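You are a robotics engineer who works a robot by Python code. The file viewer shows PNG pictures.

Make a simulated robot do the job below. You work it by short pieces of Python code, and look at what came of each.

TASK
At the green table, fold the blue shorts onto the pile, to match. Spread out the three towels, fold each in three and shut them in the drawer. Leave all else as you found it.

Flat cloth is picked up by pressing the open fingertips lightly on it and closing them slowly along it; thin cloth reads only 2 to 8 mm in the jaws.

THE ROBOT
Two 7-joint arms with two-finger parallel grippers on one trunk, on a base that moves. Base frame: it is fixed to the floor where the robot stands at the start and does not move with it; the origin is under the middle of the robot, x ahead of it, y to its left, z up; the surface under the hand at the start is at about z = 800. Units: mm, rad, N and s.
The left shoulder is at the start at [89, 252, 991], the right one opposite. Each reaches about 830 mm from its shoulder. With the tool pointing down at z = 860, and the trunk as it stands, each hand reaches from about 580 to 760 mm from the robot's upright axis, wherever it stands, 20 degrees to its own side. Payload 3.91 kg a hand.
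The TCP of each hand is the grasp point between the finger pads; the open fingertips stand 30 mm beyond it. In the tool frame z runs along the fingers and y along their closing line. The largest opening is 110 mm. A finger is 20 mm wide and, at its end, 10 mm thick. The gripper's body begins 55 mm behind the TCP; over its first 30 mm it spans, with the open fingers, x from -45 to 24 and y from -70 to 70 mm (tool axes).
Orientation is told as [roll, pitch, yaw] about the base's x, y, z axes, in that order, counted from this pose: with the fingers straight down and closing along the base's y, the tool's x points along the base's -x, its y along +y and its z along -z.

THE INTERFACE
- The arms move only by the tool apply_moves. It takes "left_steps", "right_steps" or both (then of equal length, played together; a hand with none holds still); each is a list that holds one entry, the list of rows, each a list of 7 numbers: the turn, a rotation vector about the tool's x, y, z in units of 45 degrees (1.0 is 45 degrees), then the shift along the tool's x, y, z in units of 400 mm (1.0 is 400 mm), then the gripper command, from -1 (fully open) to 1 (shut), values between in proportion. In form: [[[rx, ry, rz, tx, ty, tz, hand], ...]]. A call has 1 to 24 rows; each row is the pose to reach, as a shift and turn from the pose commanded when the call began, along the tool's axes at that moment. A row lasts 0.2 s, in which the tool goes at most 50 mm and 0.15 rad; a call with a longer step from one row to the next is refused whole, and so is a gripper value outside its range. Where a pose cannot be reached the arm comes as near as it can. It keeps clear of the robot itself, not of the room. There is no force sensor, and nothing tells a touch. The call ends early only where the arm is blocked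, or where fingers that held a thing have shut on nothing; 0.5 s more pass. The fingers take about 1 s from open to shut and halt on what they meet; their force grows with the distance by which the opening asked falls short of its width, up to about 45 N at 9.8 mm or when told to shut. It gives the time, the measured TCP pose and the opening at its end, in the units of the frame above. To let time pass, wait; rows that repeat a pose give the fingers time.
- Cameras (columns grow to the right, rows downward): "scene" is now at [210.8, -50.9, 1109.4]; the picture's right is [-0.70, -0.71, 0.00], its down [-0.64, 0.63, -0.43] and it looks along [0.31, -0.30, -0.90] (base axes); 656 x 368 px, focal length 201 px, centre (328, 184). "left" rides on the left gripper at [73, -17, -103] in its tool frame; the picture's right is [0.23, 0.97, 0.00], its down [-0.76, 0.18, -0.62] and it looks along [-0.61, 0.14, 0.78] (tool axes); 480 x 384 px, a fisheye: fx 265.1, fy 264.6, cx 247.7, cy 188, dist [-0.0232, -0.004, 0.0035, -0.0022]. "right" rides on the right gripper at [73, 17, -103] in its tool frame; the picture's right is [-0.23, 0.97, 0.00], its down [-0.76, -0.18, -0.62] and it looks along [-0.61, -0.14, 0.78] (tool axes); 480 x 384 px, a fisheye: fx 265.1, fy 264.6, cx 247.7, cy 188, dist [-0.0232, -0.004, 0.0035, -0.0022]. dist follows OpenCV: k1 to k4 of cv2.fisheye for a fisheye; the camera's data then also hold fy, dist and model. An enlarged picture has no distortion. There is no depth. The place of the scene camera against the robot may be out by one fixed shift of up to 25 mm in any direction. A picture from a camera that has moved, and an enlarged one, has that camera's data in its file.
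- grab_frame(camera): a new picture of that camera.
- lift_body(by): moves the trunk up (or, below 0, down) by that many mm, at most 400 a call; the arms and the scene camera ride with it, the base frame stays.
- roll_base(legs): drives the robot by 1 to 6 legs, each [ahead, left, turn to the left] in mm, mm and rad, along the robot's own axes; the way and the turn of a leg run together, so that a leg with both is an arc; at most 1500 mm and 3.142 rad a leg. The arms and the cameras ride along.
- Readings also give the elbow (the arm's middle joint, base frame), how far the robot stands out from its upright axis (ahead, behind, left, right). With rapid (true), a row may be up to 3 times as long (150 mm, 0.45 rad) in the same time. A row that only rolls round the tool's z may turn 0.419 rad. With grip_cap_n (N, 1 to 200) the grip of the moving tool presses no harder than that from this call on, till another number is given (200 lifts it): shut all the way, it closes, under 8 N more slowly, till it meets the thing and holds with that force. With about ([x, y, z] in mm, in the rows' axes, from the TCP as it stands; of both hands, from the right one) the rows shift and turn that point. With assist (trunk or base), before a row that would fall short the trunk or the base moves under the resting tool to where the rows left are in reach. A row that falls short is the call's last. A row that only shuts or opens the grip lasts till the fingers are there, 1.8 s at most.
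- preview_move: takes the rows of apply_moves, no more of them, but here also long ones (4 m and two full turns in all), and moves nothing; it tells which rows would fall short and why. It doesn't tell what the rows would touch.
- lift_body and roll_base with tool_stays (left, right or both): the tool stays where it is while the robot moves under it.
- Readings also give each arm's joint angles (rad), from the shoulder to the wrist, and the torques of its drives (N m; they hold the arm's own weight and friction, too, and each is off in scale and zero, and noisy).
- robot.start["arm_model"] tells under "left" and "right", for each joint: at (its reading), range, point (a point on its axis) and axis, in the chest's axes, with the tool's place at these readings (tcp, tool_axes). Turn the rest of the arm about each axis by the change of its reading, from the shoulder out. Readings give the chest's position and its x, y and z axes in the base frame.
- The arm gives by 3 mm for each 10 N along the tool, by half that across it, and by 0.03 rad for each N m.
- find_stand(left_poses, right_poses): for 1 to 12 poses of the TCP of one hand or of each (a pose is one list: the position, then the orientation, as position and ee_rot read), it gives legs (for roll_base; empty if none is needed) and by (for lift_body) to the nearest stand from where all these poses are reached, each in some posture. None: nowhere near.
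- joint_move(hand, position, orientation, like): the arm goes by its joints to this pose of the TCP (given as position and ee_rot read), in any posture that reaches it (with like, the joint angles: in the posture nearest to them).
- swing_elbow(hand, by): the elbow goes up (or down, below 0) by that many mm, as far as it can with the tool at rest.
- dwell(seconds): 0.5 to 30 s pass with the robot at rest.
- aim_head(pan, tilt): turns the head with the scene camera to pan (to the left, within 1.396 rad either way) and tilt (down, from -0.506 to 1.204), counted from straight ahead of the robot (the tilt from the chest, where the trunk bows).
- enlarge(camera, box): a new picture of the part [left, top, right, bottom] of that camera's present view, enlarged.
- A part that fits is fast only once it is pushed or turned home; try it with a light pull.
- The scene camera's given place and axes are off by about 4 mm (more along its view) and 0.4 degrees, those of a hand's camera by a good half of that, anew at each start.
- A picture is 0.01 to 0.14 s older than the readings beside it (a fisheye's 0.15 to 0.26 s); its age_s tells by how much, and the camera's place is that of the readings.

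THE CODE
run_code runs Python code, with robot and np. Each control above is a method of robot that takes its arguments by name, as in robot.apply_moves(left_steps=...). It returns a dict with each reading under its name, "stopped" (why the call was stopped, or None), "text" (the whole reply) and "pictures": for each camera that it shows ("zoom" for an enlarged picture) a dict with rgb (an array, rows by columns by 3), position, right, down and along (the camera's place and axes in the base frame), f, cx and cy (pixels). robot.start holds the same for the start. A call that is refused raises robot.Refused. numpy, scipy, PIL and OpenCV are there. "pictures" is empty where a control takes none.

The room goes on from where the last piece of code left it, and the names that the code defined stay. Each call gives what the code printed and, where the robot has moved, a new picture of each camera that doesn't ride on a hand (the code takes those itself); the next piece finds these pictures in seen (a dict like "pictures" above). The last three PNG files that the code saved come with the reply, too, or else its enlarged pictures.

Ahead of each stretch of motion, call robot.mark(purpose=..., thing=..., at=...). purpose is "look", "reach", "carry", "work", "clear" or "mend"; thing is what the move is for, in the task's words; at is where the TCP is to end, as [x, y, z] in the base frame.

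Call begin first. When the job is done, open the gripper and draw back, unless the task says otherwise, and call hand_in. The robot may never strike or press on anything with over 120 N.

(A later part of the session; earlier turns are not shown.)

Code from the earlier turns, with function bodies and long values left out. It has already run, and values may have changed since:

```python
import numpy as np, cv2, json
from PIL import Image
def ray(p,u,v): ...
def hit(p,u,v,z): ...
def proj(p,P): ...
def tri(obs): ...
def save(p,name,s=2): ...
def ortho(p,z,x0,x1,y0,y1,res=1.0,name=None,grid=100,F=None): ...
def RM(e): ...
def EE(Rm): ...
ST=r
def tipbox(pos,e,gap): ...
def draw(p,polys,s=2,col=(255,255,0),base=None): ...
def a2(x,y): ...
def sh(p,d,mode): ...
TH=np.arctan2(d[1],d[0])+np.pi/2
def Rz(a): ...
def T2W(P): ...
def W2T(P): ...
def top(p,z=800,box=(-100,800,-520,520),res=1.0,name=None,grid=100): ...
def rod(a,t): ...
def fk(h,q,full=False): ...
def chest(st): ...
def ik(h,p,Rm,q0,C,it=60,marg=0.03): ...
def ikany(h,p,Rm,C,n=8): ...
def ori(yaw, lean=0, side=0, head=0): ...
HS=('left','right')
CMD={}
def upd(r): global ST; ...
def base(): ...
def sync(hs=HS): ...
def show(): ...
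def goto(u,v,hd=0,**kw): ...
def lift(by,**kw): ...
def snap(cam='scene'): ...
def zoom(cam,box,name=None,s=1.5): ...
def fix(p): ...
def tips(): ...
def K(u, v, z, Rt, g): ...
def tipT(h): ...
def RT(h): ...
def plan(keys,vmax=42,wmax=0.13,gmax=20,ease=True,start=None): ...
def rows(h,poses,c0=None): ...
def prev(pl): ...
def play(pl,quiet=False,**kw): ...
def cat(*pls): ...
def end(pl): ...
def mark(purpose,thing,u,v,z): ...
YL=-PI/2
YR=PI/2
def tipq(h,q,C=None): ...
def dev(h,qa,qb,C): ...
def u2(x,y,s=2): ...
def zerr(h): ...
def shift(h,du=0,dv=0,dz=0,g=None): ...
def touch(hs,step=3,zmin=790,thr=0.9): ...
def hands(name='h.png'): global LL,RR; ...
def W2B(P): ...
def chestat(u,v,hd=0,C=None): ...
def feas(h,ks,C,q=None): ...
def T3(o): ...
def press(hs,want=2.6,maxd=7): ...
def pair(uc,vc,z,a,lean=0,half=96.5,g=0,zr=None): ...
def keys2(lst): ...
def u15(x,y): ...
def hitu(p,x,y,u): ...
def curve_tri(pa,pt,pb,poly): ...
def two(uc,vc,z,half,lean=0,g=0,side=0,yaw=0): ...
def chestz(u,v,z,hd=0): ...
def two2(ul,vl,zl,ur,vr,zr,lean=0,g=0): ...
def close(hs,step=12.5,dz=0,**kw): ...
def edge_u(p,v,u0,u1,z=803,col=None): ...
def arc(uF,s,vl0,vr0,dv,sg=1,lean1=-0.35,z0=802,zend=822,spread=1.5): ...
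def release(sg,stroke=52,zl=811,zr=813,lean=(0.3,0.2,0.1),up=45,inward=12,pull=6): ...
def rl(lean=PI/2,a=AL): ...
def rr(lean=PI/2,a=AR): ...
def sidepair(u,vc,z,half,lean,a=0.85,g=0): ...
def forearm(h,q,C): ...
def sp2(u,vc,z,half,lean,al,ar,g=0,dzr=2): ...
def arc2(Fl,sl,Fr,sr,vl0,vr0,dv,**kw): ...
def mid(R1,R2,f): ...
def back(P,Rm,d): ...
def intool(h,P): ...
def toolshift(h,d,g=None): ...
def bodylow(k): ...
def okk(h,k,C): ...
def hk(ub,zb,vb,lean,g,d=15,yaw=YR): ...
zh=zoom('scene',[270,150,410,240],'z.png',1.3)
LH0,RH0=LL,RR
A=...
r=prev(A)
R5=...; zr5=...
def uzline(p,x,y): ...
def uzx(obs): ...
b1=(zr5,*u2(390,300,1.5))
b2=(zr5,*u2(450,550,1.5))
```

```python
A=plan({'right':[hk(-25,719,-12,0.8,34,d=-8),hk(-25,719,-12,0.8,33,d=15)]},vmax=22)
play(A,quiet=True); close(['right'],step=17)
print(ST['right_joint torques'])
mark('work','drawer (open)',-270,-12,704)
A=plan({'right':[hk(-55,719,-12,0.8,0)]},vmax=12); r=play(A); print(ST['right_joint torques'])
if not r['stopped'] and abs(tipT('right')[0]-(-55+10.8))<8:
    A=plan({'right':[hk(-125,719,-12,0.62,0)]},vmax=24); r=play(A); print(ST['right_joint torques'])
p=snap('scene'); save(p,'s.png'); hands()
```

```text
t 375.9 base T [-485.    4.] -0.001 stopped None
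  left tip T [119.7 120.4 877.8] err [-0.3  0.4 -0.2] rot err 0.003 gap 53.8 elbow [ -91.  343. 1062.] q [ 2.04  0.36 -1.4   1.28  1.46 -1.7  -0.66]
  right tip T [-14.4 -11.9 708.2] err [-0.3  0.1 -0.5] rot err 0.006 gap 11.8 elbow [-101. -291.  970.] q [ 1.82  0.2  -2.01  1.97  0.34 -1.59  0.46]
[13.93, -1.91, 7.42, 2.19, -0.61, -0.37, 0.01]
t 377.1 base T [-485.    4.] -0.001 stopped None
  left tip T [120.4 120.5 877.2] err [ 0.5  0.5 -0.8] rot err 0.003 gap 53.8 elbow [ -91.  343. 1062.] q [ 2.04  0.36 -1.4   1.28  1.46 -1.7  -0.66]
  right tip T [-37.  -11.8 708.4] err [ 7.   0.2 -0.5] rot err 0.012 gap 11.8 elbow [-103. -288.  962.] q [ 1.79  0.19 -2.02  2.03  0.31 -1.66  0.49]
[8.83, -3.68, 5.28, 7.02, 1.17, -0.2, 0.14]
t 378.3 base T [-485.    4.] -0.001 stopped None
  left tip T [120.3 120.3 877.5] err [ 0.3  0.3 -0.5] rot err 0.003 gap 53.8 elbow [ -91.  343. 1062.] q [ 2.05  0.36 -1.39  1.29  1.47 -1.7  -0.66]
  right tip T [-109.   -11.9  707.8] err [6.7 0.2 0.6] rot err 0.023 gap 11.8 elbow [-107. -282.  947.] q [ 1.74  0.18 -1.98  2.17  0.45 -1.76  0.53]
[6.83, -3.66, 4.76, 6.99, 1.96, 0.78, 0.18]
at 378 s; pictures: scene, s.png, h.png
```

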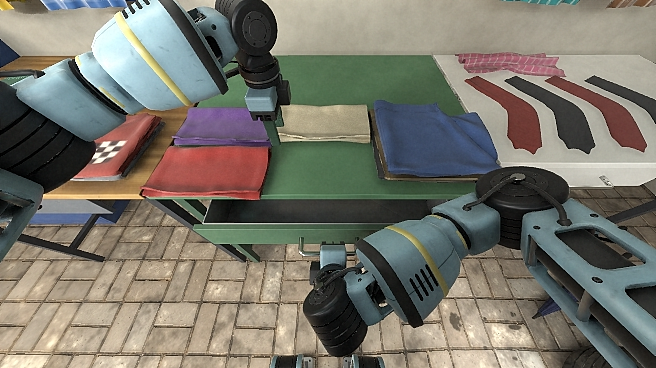

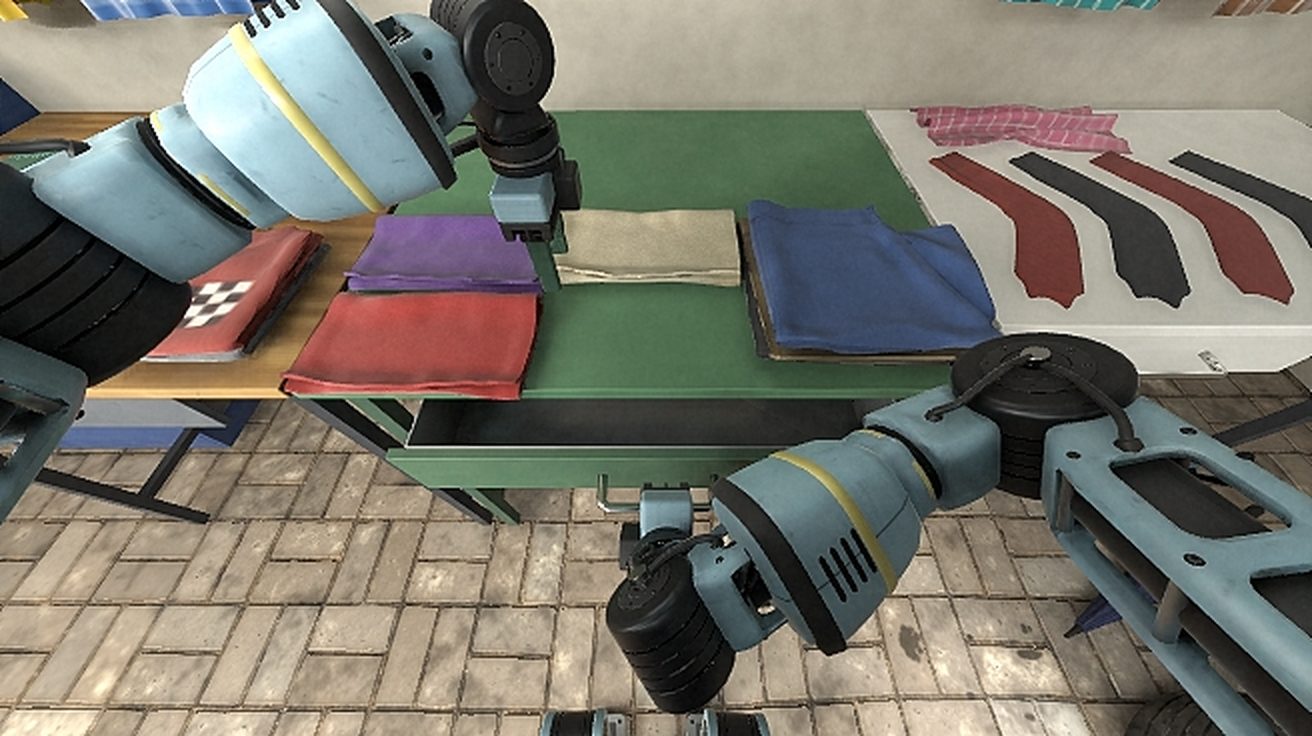

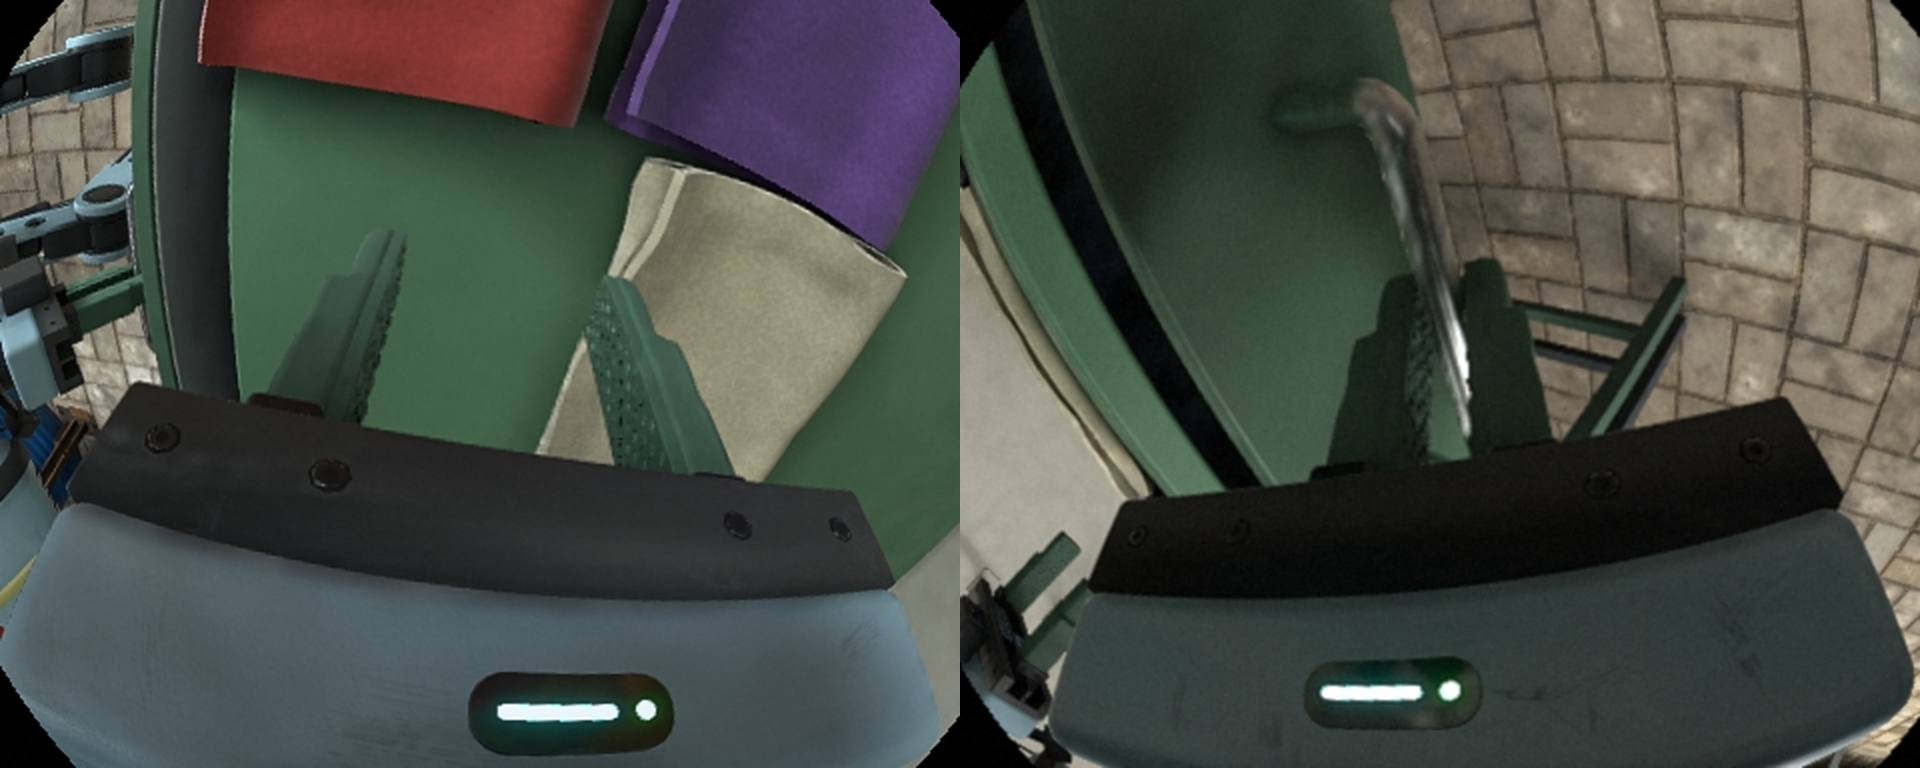

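```python
A=plan({'right':[hk(-225,719,-12,0.33,0)]},vmax=24)
r=prev(A)
if r['text']=='every row is in reach':
    r=play(A); print(ST['right_joint torques'])
    p=snap('scene'); save(p,'s.png'); hands()
```

```text
6 rows: every row is in reach
t 379.9 base T [-485.    4.] -0.001 stopped None
  left tip T [120.2 120.3 877.2] err [ 0.3  0.3 -0.8] rot err 0.003 gap 53.8 elbow [ -91.  343. 1062.] q [ 2.04  0.36 -1.4   1.28  1.46 -1.7  -0.66]
  right tip T [-213.1  -12.2  708.1] err [ 6.3 -0.   3. ] rot err 0.028 gap 11.8 elbow [-119. -267.  924.] q [ 1.66  0.13 -1.92  2.3   0.69 -1.82  0.63]
[3.99, -4.42, 2.87, 6.18, 2.66, 1.78, 0.18]
at 380 s; pictures: scene, s.png, h.png
```

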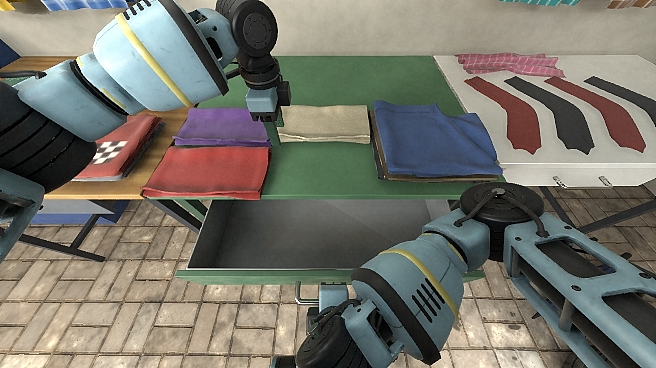

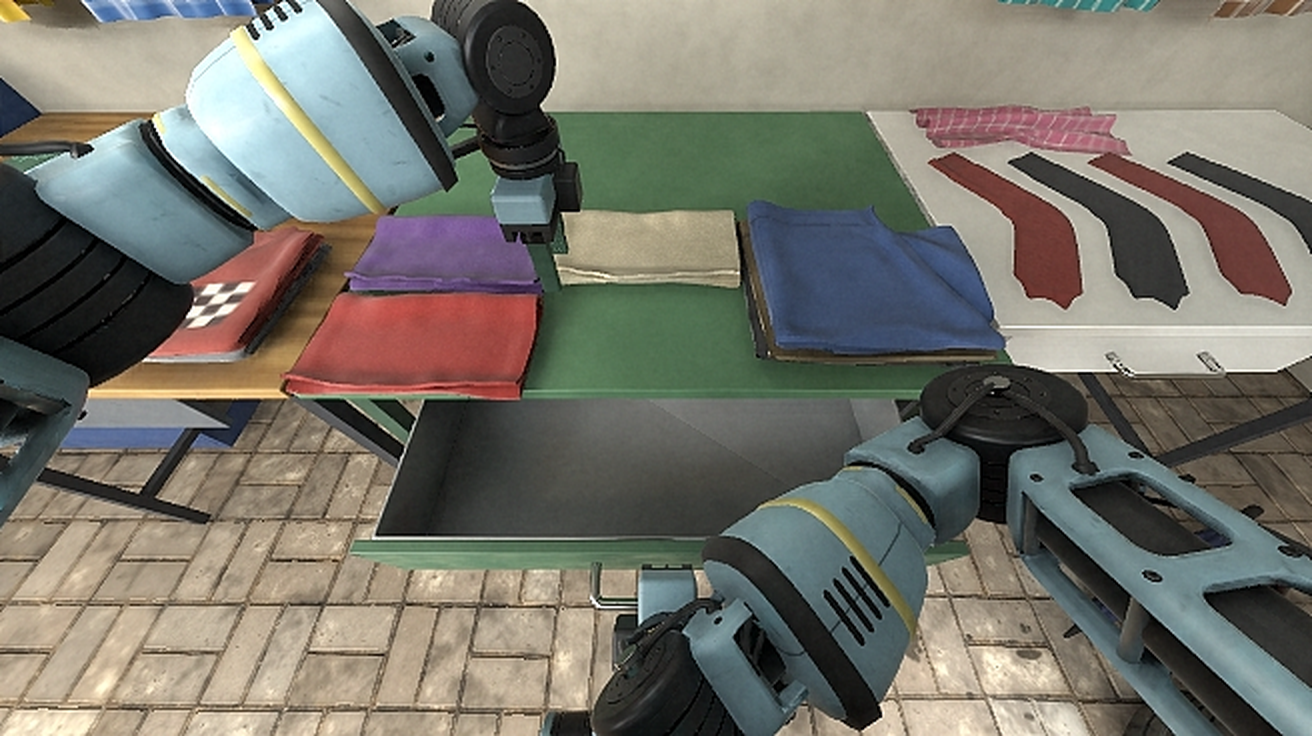

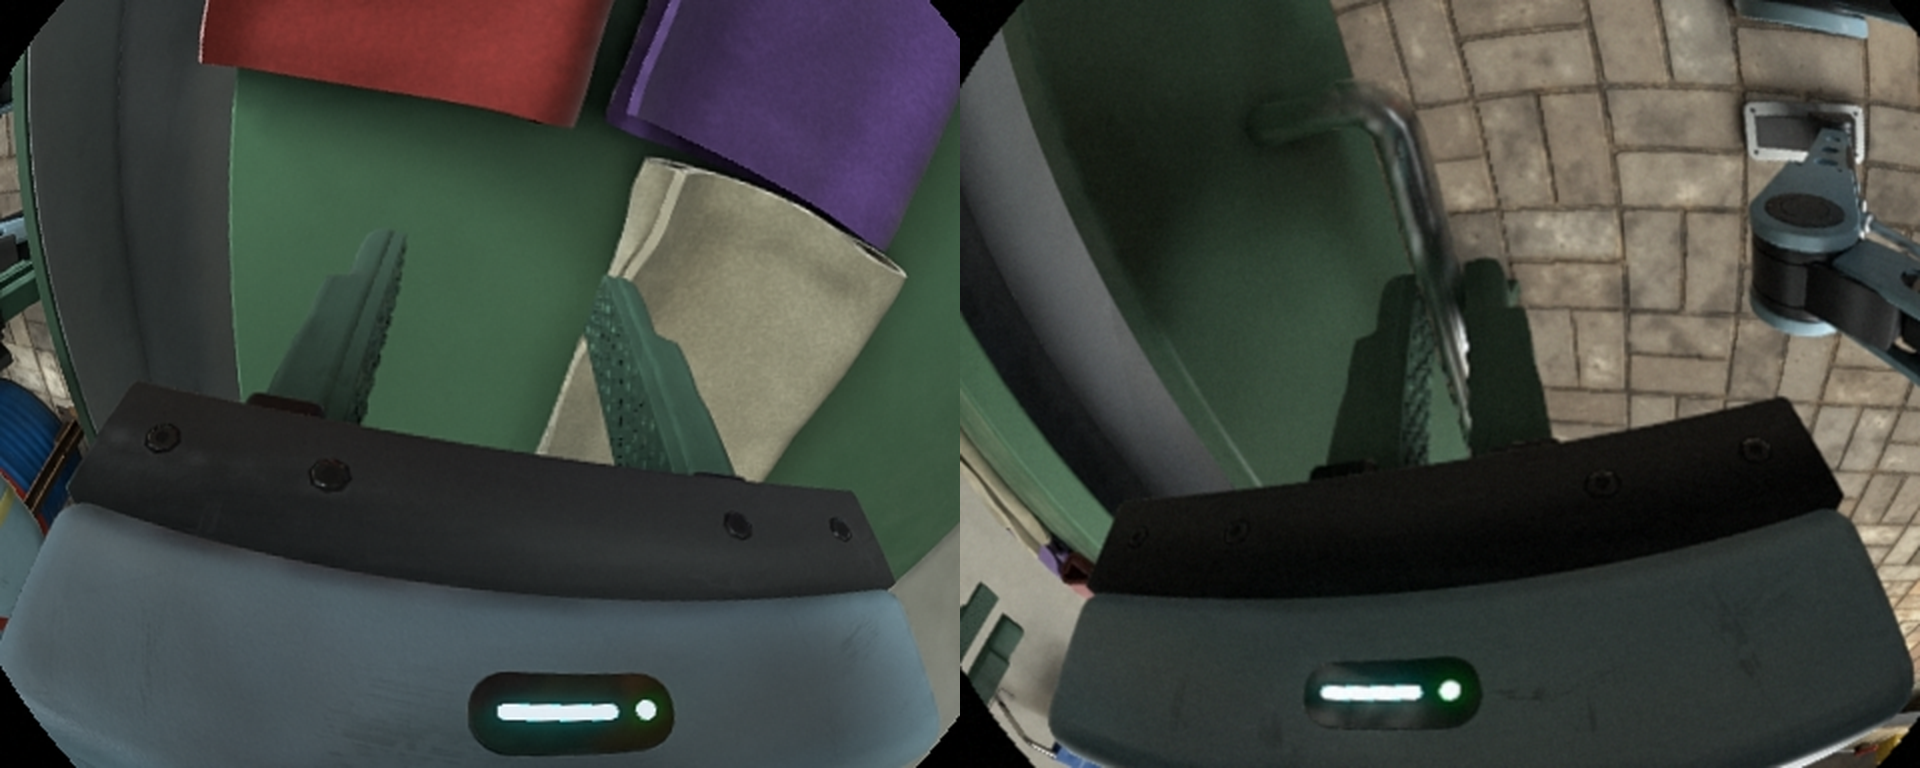

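```python
zd=zoom('scene',[165,190,345,295],'z.png',1.6)
for z in (755,762,770): print(z,[W2T(hit(p,*u2(x,y),z)).round(0) for x,y in [(375,537),(424,402),(895,402),(352,543),(960,541)]])
for z in (660,670,680): print(z,[W2T(hit(p,*u2(x,y),z)).round(0) for x,y in [(423,535),(465,405),(850,402)]])
for le in (0.2,0.1):
    A=plan({'right':[hk(-270,718,-12,0.33-(0.33-le)*0.55,0),hk(-310,717.5,-12,le,0)]},vmax=16); r=prev(A)
```

```text
755 [array([-158.,  301.,  755.]), array([  8., 302., 755.]), array([   7., -311.,  755.]), array([-164.,  323.,  755.]), array([-163., -325.,  755.])]
762 [array([-159.,  297.,  762.]), array([  4., 297., 762.]), array([   3., -307.,  762.]), array([-165.,  318.,  762.]), array([-164., -320.,  762.])]
770 [array([-161.,  291.,  770.]), array([ -1., 292., 770.]), array([  -2., -301.,  770.]), array([-166.,  313.,  770.]), array([-166., -314.,  770.])]
660 [array([-136.,  302.,  660.]), array([ 55., 298., 660.]), array([  60., -305.,  660.])]
670 [array([-138.,  297.,  670.]), array([ 50., 293., 670.]), array([  54., -300.,  670.])]
680 [array([-140.,  291.,  680.]), array([ 44., 288., 680.]), array([  48., -294.,  680.])]
7 rows: every row is in reach
7 rows: every row is in reach
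at 380 s; pictures: scene, z.png
```

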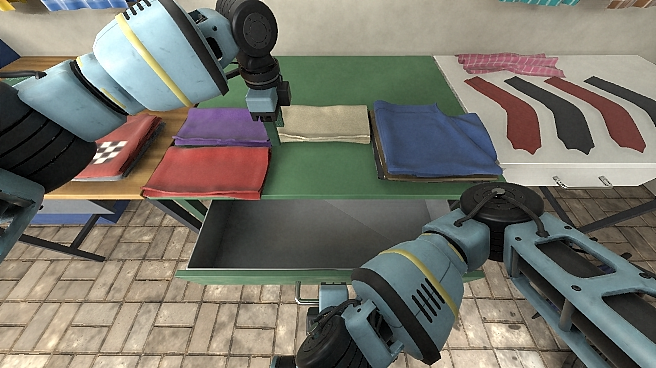

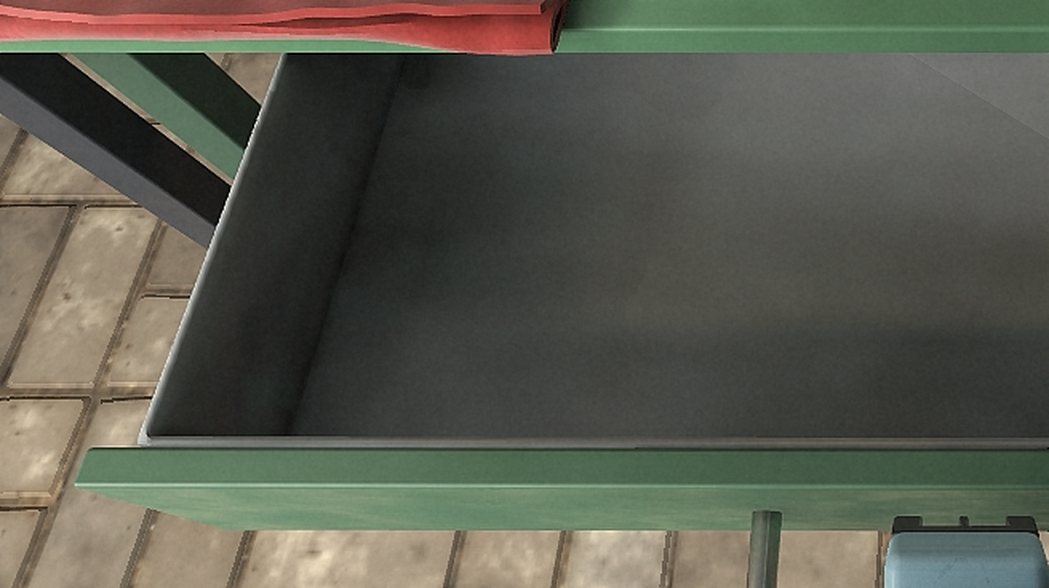

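```python
A=plan({'right':[hk(-268,717.5,-12,0.24,0)]},vmax=16); r=play(A); print(ST['right_joint torques'])
e=(tipT('right')-W2T(CMD['right'][0]+30*CMD['right'][1][:,2]))[0]
if not r['stopped'] and e<9.5:
    A=plan({'right':[hk(-310,717,-12,0.17,0)]},vmax=14); r=play(A); print(ST['right_joint torques'])
p=snap('scene'); save(p,'s.png'); hands()
```

```text
t 381.2 base T [-485.    4.] -0.001 stopped None
  left tip T [120.  120.1 877.6] err [ 0.1  0.1 -0.4] rot err 0.003 gap 53.8 elbow [ -91.  343. 1062.] q [ 2.05  0.36 -1.39  1.28  1.46 -1.7  -0.66]
  right tip T [-257.5  -12.7  708.2] err [ 6.  -0.6  5. ] rot err 0.031 gap 11.8 elbow [-119. -249.  921.] q [ 1.66  0.08 -1.95  2.35  0.77 -1.82  0.74]
[2.43, -4.78, 2.02, 5.17, 2.31, 2.51, 0.39]
t 382.6 base T [-485.    4.] -0.001 stopped None
  left tip T [120.  120.1 877.4] err [ 0.1  0.1 -0.6] rot err 0.003 gap 53.8 elbow [ -91.  343. 1062.] q [ 2.04  0.36 -1.4   1.28  1.46 -1.7  -0.66]
  right tip T [-301.4  -12.7  707.6] err [ 5.3 -0.6  5.2] rot err 0.028 gap 11.8 elbow [-122. -226.  917.] q [ 1.64  0.   -2.    2.39  0.83 -1.8   0.86]
[2.36, -4.34, 2.39, 4.35, 2.02, 2.71, 0.15]
at 383 s; pictures: scene, s.png, h.png
```

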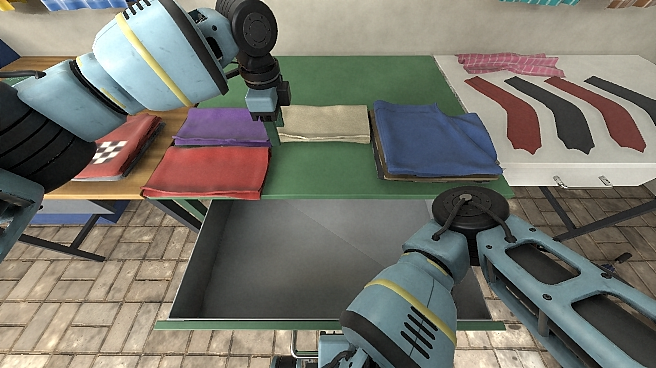

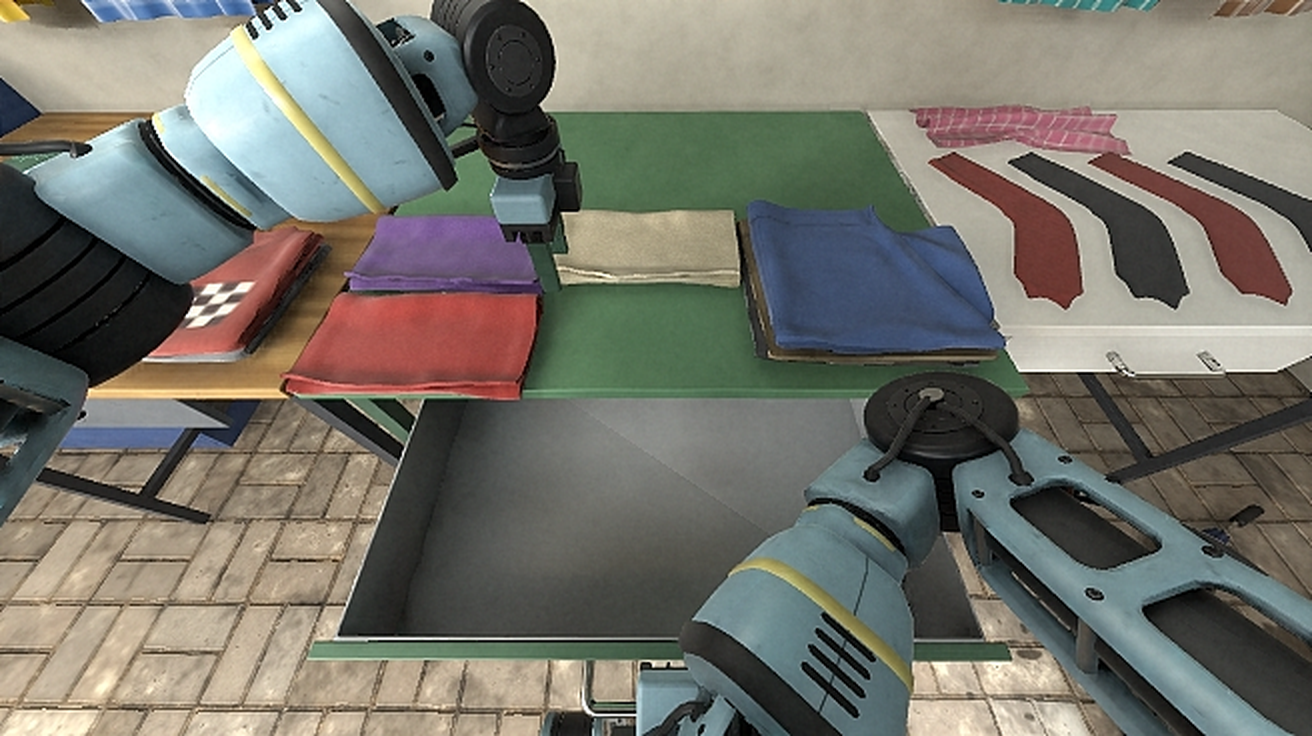

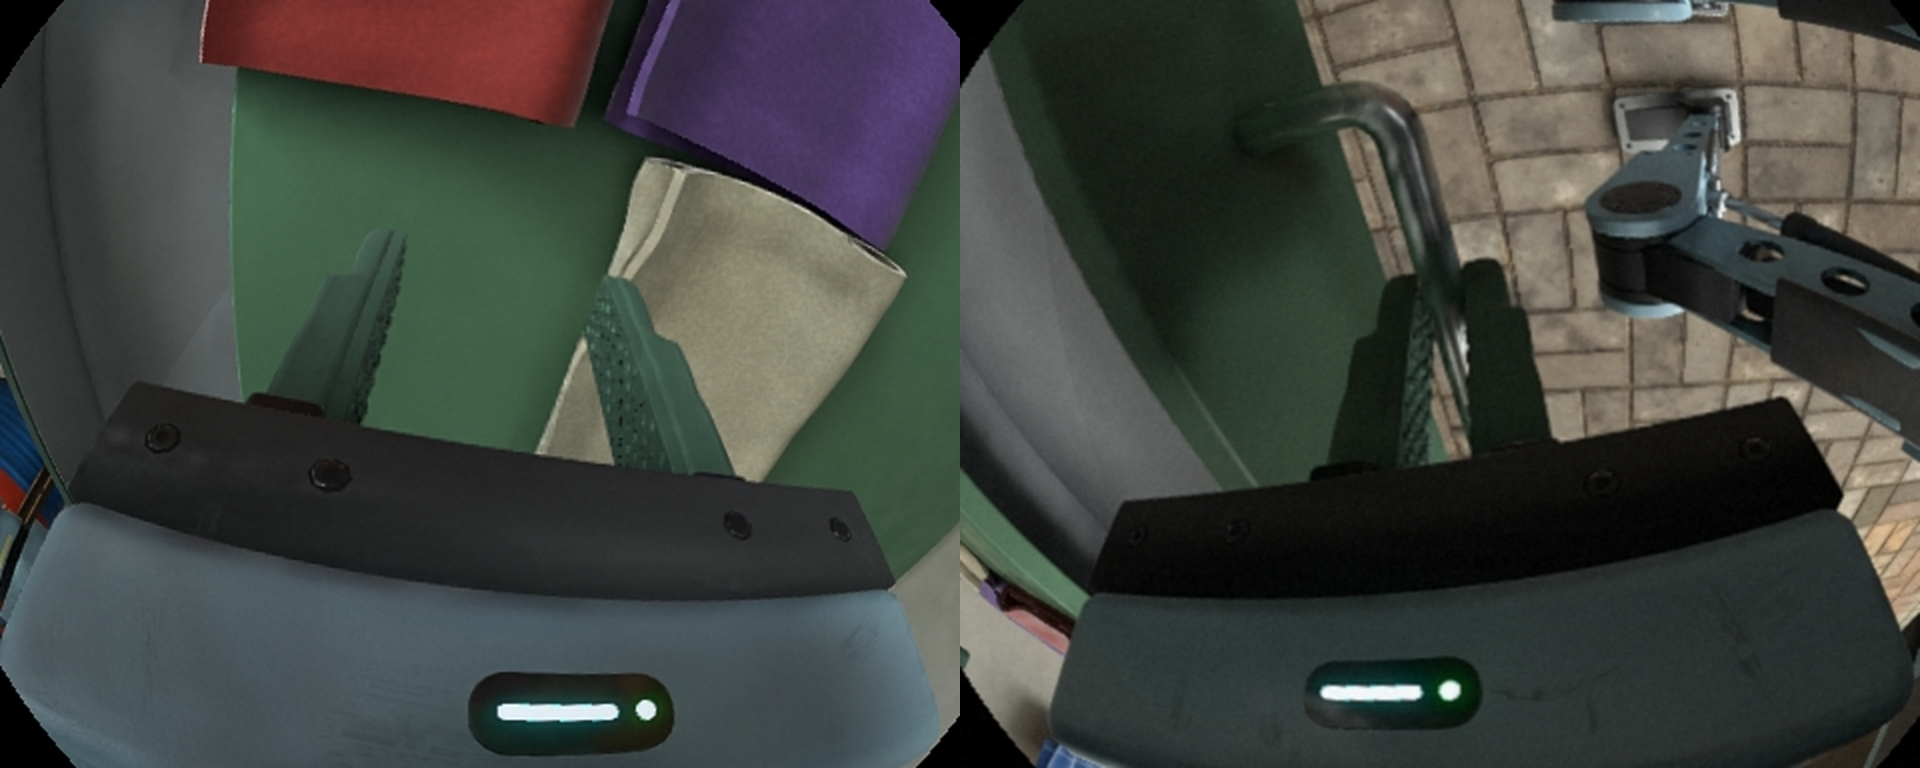

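```python
BAR=(-304,-12,721)
mark('clear','drawer handle',-305,-15,800)
A=plan({'right':[hk(-306,720,-12,0.17,32),hk(-306,720,-12,0.15,34,d=-25)]},vmax=24,gmax=18)
B=plan({'right':[K(-290,-20,800,ori(YR,0.1),38),K(-150,-45,860,ori(YR,0.1),42),K(60,-70,865,ori(YR,0.12),42),K(160,-75,850,ori(YR,0.12),42)]},start={'right':A['right'][-1]})
nB=len(B['right'])
Lm=plan({'left':[K(160,110,850,ori(YL,0.12),42)]},vmax=14)
B['left']=[CMD['left']]*(nB-len(Lm['left']))+Lm['left']; A['left']=[CMD['left']]*len(A['right'])
r=prev(cat(A,B))
if r['text']=='every row is in reach':
    play(A,quiet=True); mark('reach','cream towel (folded)',186,17,803); play(B)
    p=snap('scene'); save(p,'s.png'); hands()
    top(LL,808,(110,350,30,230),res=0.4,name='a.png',grid=20); top(RR,810,(110,350,-180,20),res=0.4,name='b.png',grid=20)
    Image.fromarray(np.hstack([np.array(Image.open('a.png')),np.array(Image.open('b.png'))])).save('ab.png'); save(p,'s.png'); hands()
```

```text
19 rows: right hand would fall short: row 4, 5, 6, 7 (row 4: the arm would meet the robot's body; short by 12.0 mm and 0.0 rad; another posture of the arm reaches the last pose; with assist the robot looks for a place from which the rows are in reach)
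at 383 s; pictures: scene
```

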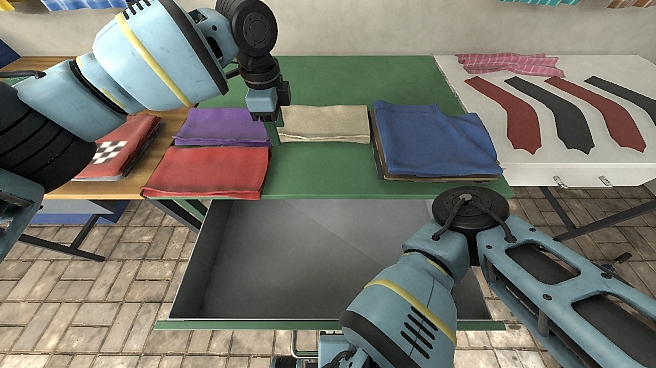

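```python
A=plan({'right':[hk(-305,720,-12,0.15,30),K(-302,-12,735,ori(YR,0.02),30),K(-298,-12,765,ori(YR,-0.12),30)]},vmax=24,gmax=18)
B=plan({'right':[K(-285,-14,790,ori(YR,-0.18),32),K(-235,-22,812,ori(YR,-0.14),36),K(-110,-48,855,ori(YR,0.02),42),K(60,-70,865,ori(YR,0.12),42),K(160,-75,850,ori(YR,0.12),42)]},start={'right':A['right'][-1]})
nB=len(B['right'])
B['left']=[CMD['left']]*(nB-len(Lm['left']))+Lm['left']; A['left']=[CMD['left']]*len(A['right'])
r=prev(cat(A,B))
if r['text']=='every row is in reach':
    play(A,quiet=True); mark('reach','cream towel (folded)',186,17,803); play(B)
    p=snap('scene'); hands()
    top(LL,808,(110,350,30,230),res=0.4,name='a.png',grid=20); top(RR,810,(110,350,-180,20),res=0.4,name='b.png',grid=20)
    Image.fromarray(np.hstack([np.array(Image.open('a.png')),np.array(Image.open('b.png'))])).save('ab.png'); save(p,'s.png'); hands()
```

```text
19 rows: every row is in reach
t 387.2 base T [-485.    4.] -0.001 stopped None
  left tip T [159.8 109.1 849.5] err [-0.1 -0.9 -0.5] rot err 0.006 gap 42.8 elbow [ -87.  324. 1050.] q [ 2.01  0.3  -1.42  1.18  1.35 -1.57 -0.71]
  right tip T [159.9 -75.  850.2] err [-0.1  0.   0.2] rot err 0.002 gap 42.5 elbow [ -84. -294. 1050.] q [ 2.01  0.22 -1.41  1.12  1.33 -1.57 -0.69]
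at 387 s; pictures: scene, ab.png, s.png, h.png
```

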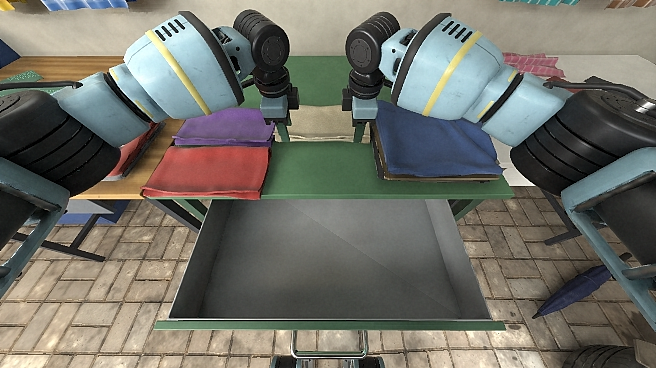

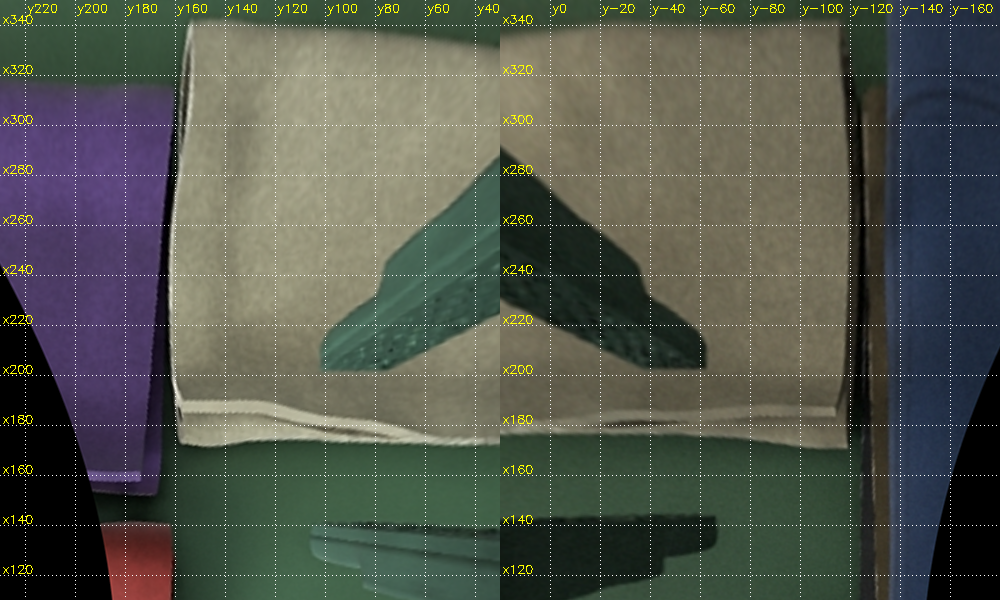

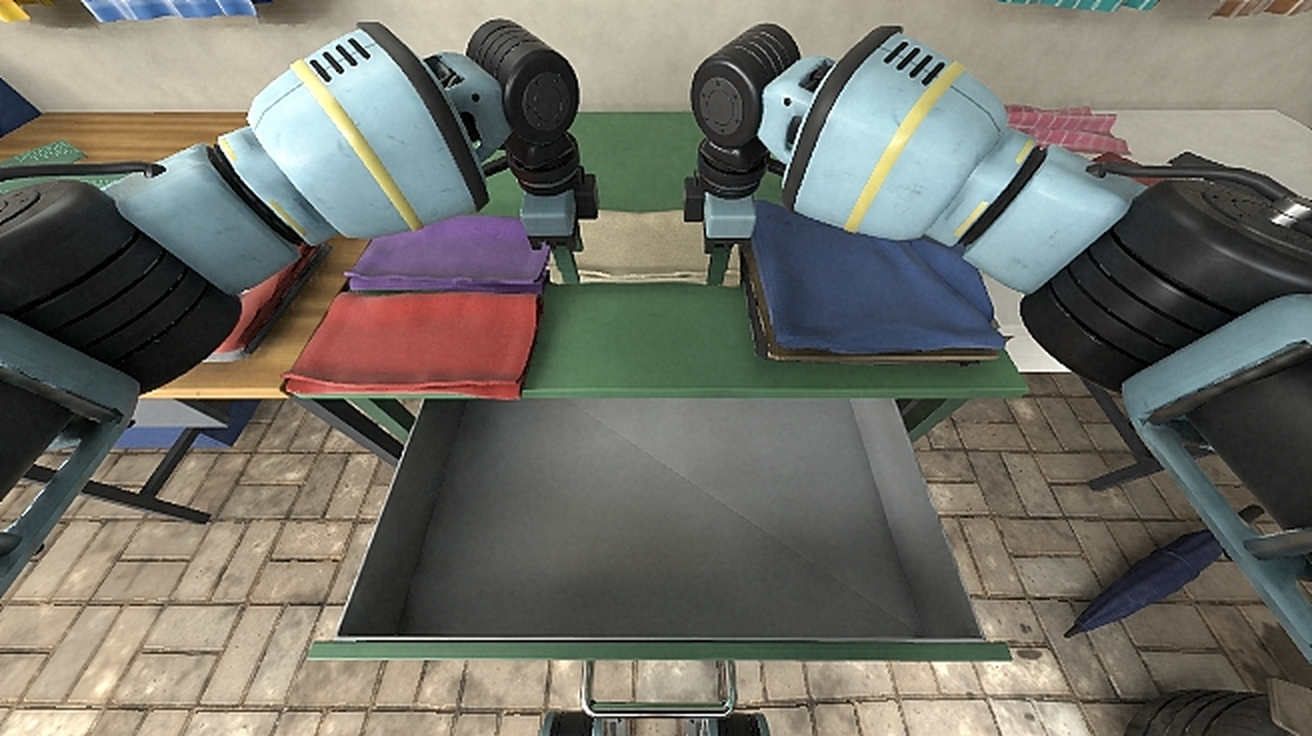

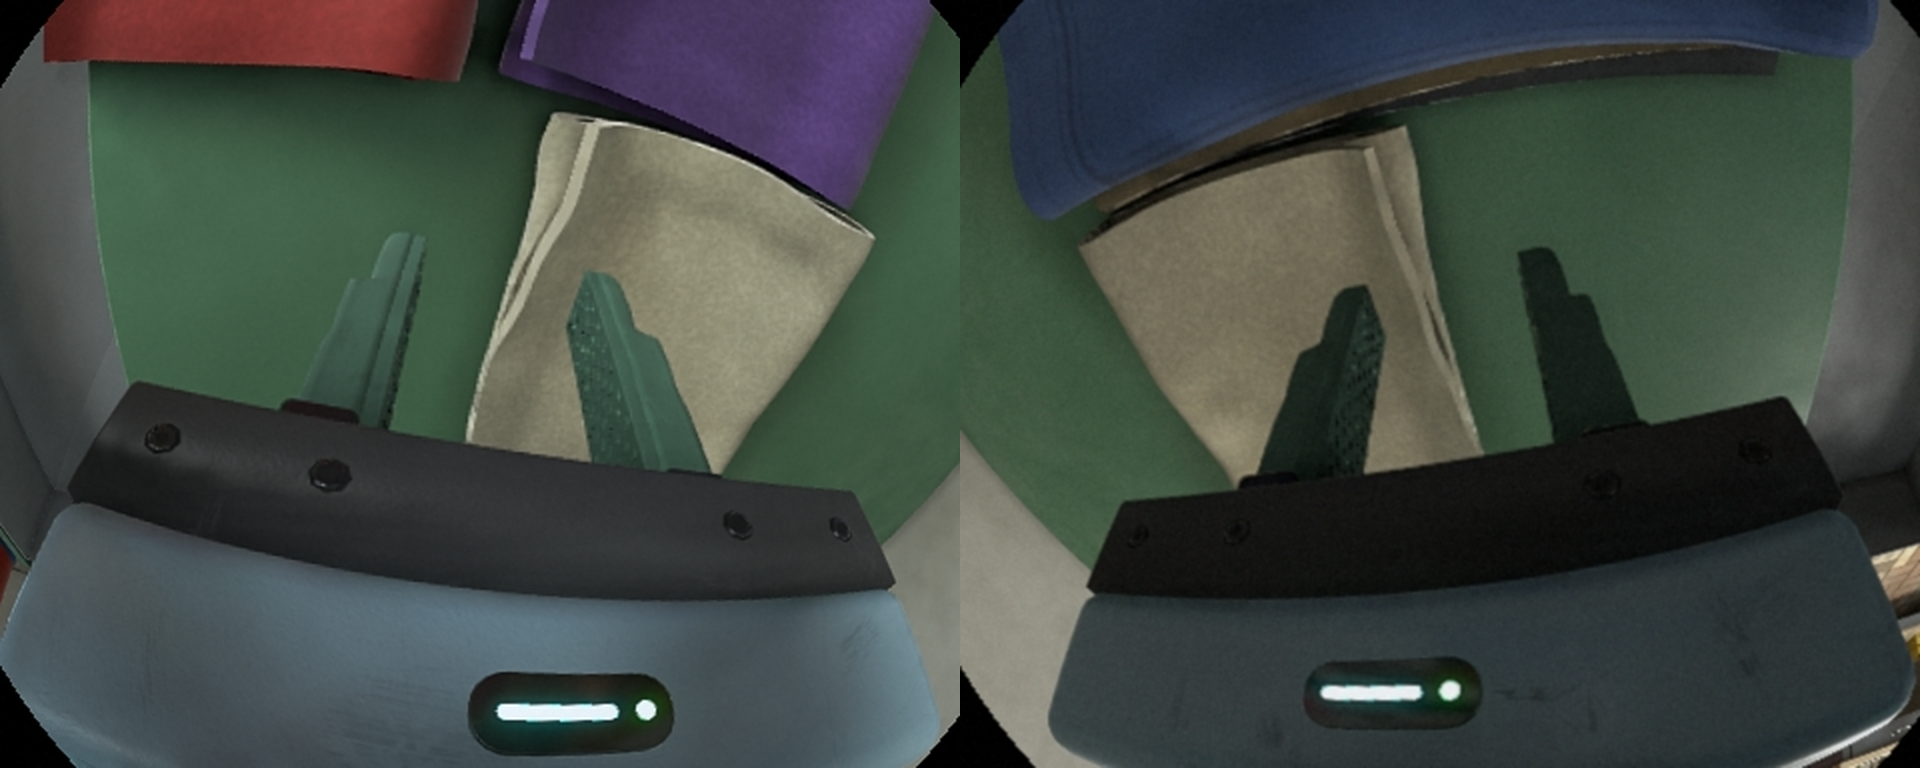

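```python
pl=plan(keys2([two2(186,111,826,187,-69,828,0.15,42),two2(189,111,804,190,-69,806.5,0.15,42)]),vmax=18)
r=prev(pl)
if r['text']=='every row is in reach':
    play(pl); press(HS,2.5); hands('h0.png'); close(HS,step=11)
    p=snap('scene'); z1=zoom('scene',[260,90,400,160],'z.png',1.5); hands()
```

```text
5 rows: every row is in reach
t 388.6 base T [-485.    4.] -0.001 stopped None
  left tip T [188.6 111.  804.3] err [-0.3 -0.   0.3] rot err 0.006 gap 42.8 elbow [ -85.  303. 1029.] q [ 1.95  0.24 -1.44  1.01  1.28 -1.46 -0.8 ]
  right tip T [189.8 -69.  806.6] err [-0.3 -0.   0. ] rot err 0.004 gap 42.5 elbow [ -83. -263. 1030.] q [ 1.96  0.13 -1.43  0.92  1.26 -1.46 -0.79]
press {'left': (np.float64(801.8), np.float64(0.9)), 'right': (np.float64(804.0), np.float64(1.5))}
press {'left': (np.float64(800.2), np.float64(1.3)), 'right': (np.float64(803.0), np.float64(1.9))}
press {'left': (np.float64(799.0), np.float64(2.0)), 'right': (np.float64(803.0), np.float64(1.8))}
t 396.9 base T [-485.    4.] -0.001 stopped None
  left tip T [188.3 110.3 803.5] err [-0.9 -0.6  4.4] rot err 0.008 gap 7.5 elbow [ -86.  304. 1027.] q [ 1.95  0.24 -1.44  1.02  1.27 -1.45 -0.79]
  right tip T [190.4 -68.5 808.6] err [0.  0.5 5.5] rot err 0.011 gap 7.2 elbow [ -83. -263. 1031.] q [ 1.96  0.13 -1.43  0.92  1.26 -1.46 -0.79]
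at 397 s; pictures: scene, h0.png, z.png, h.png
```

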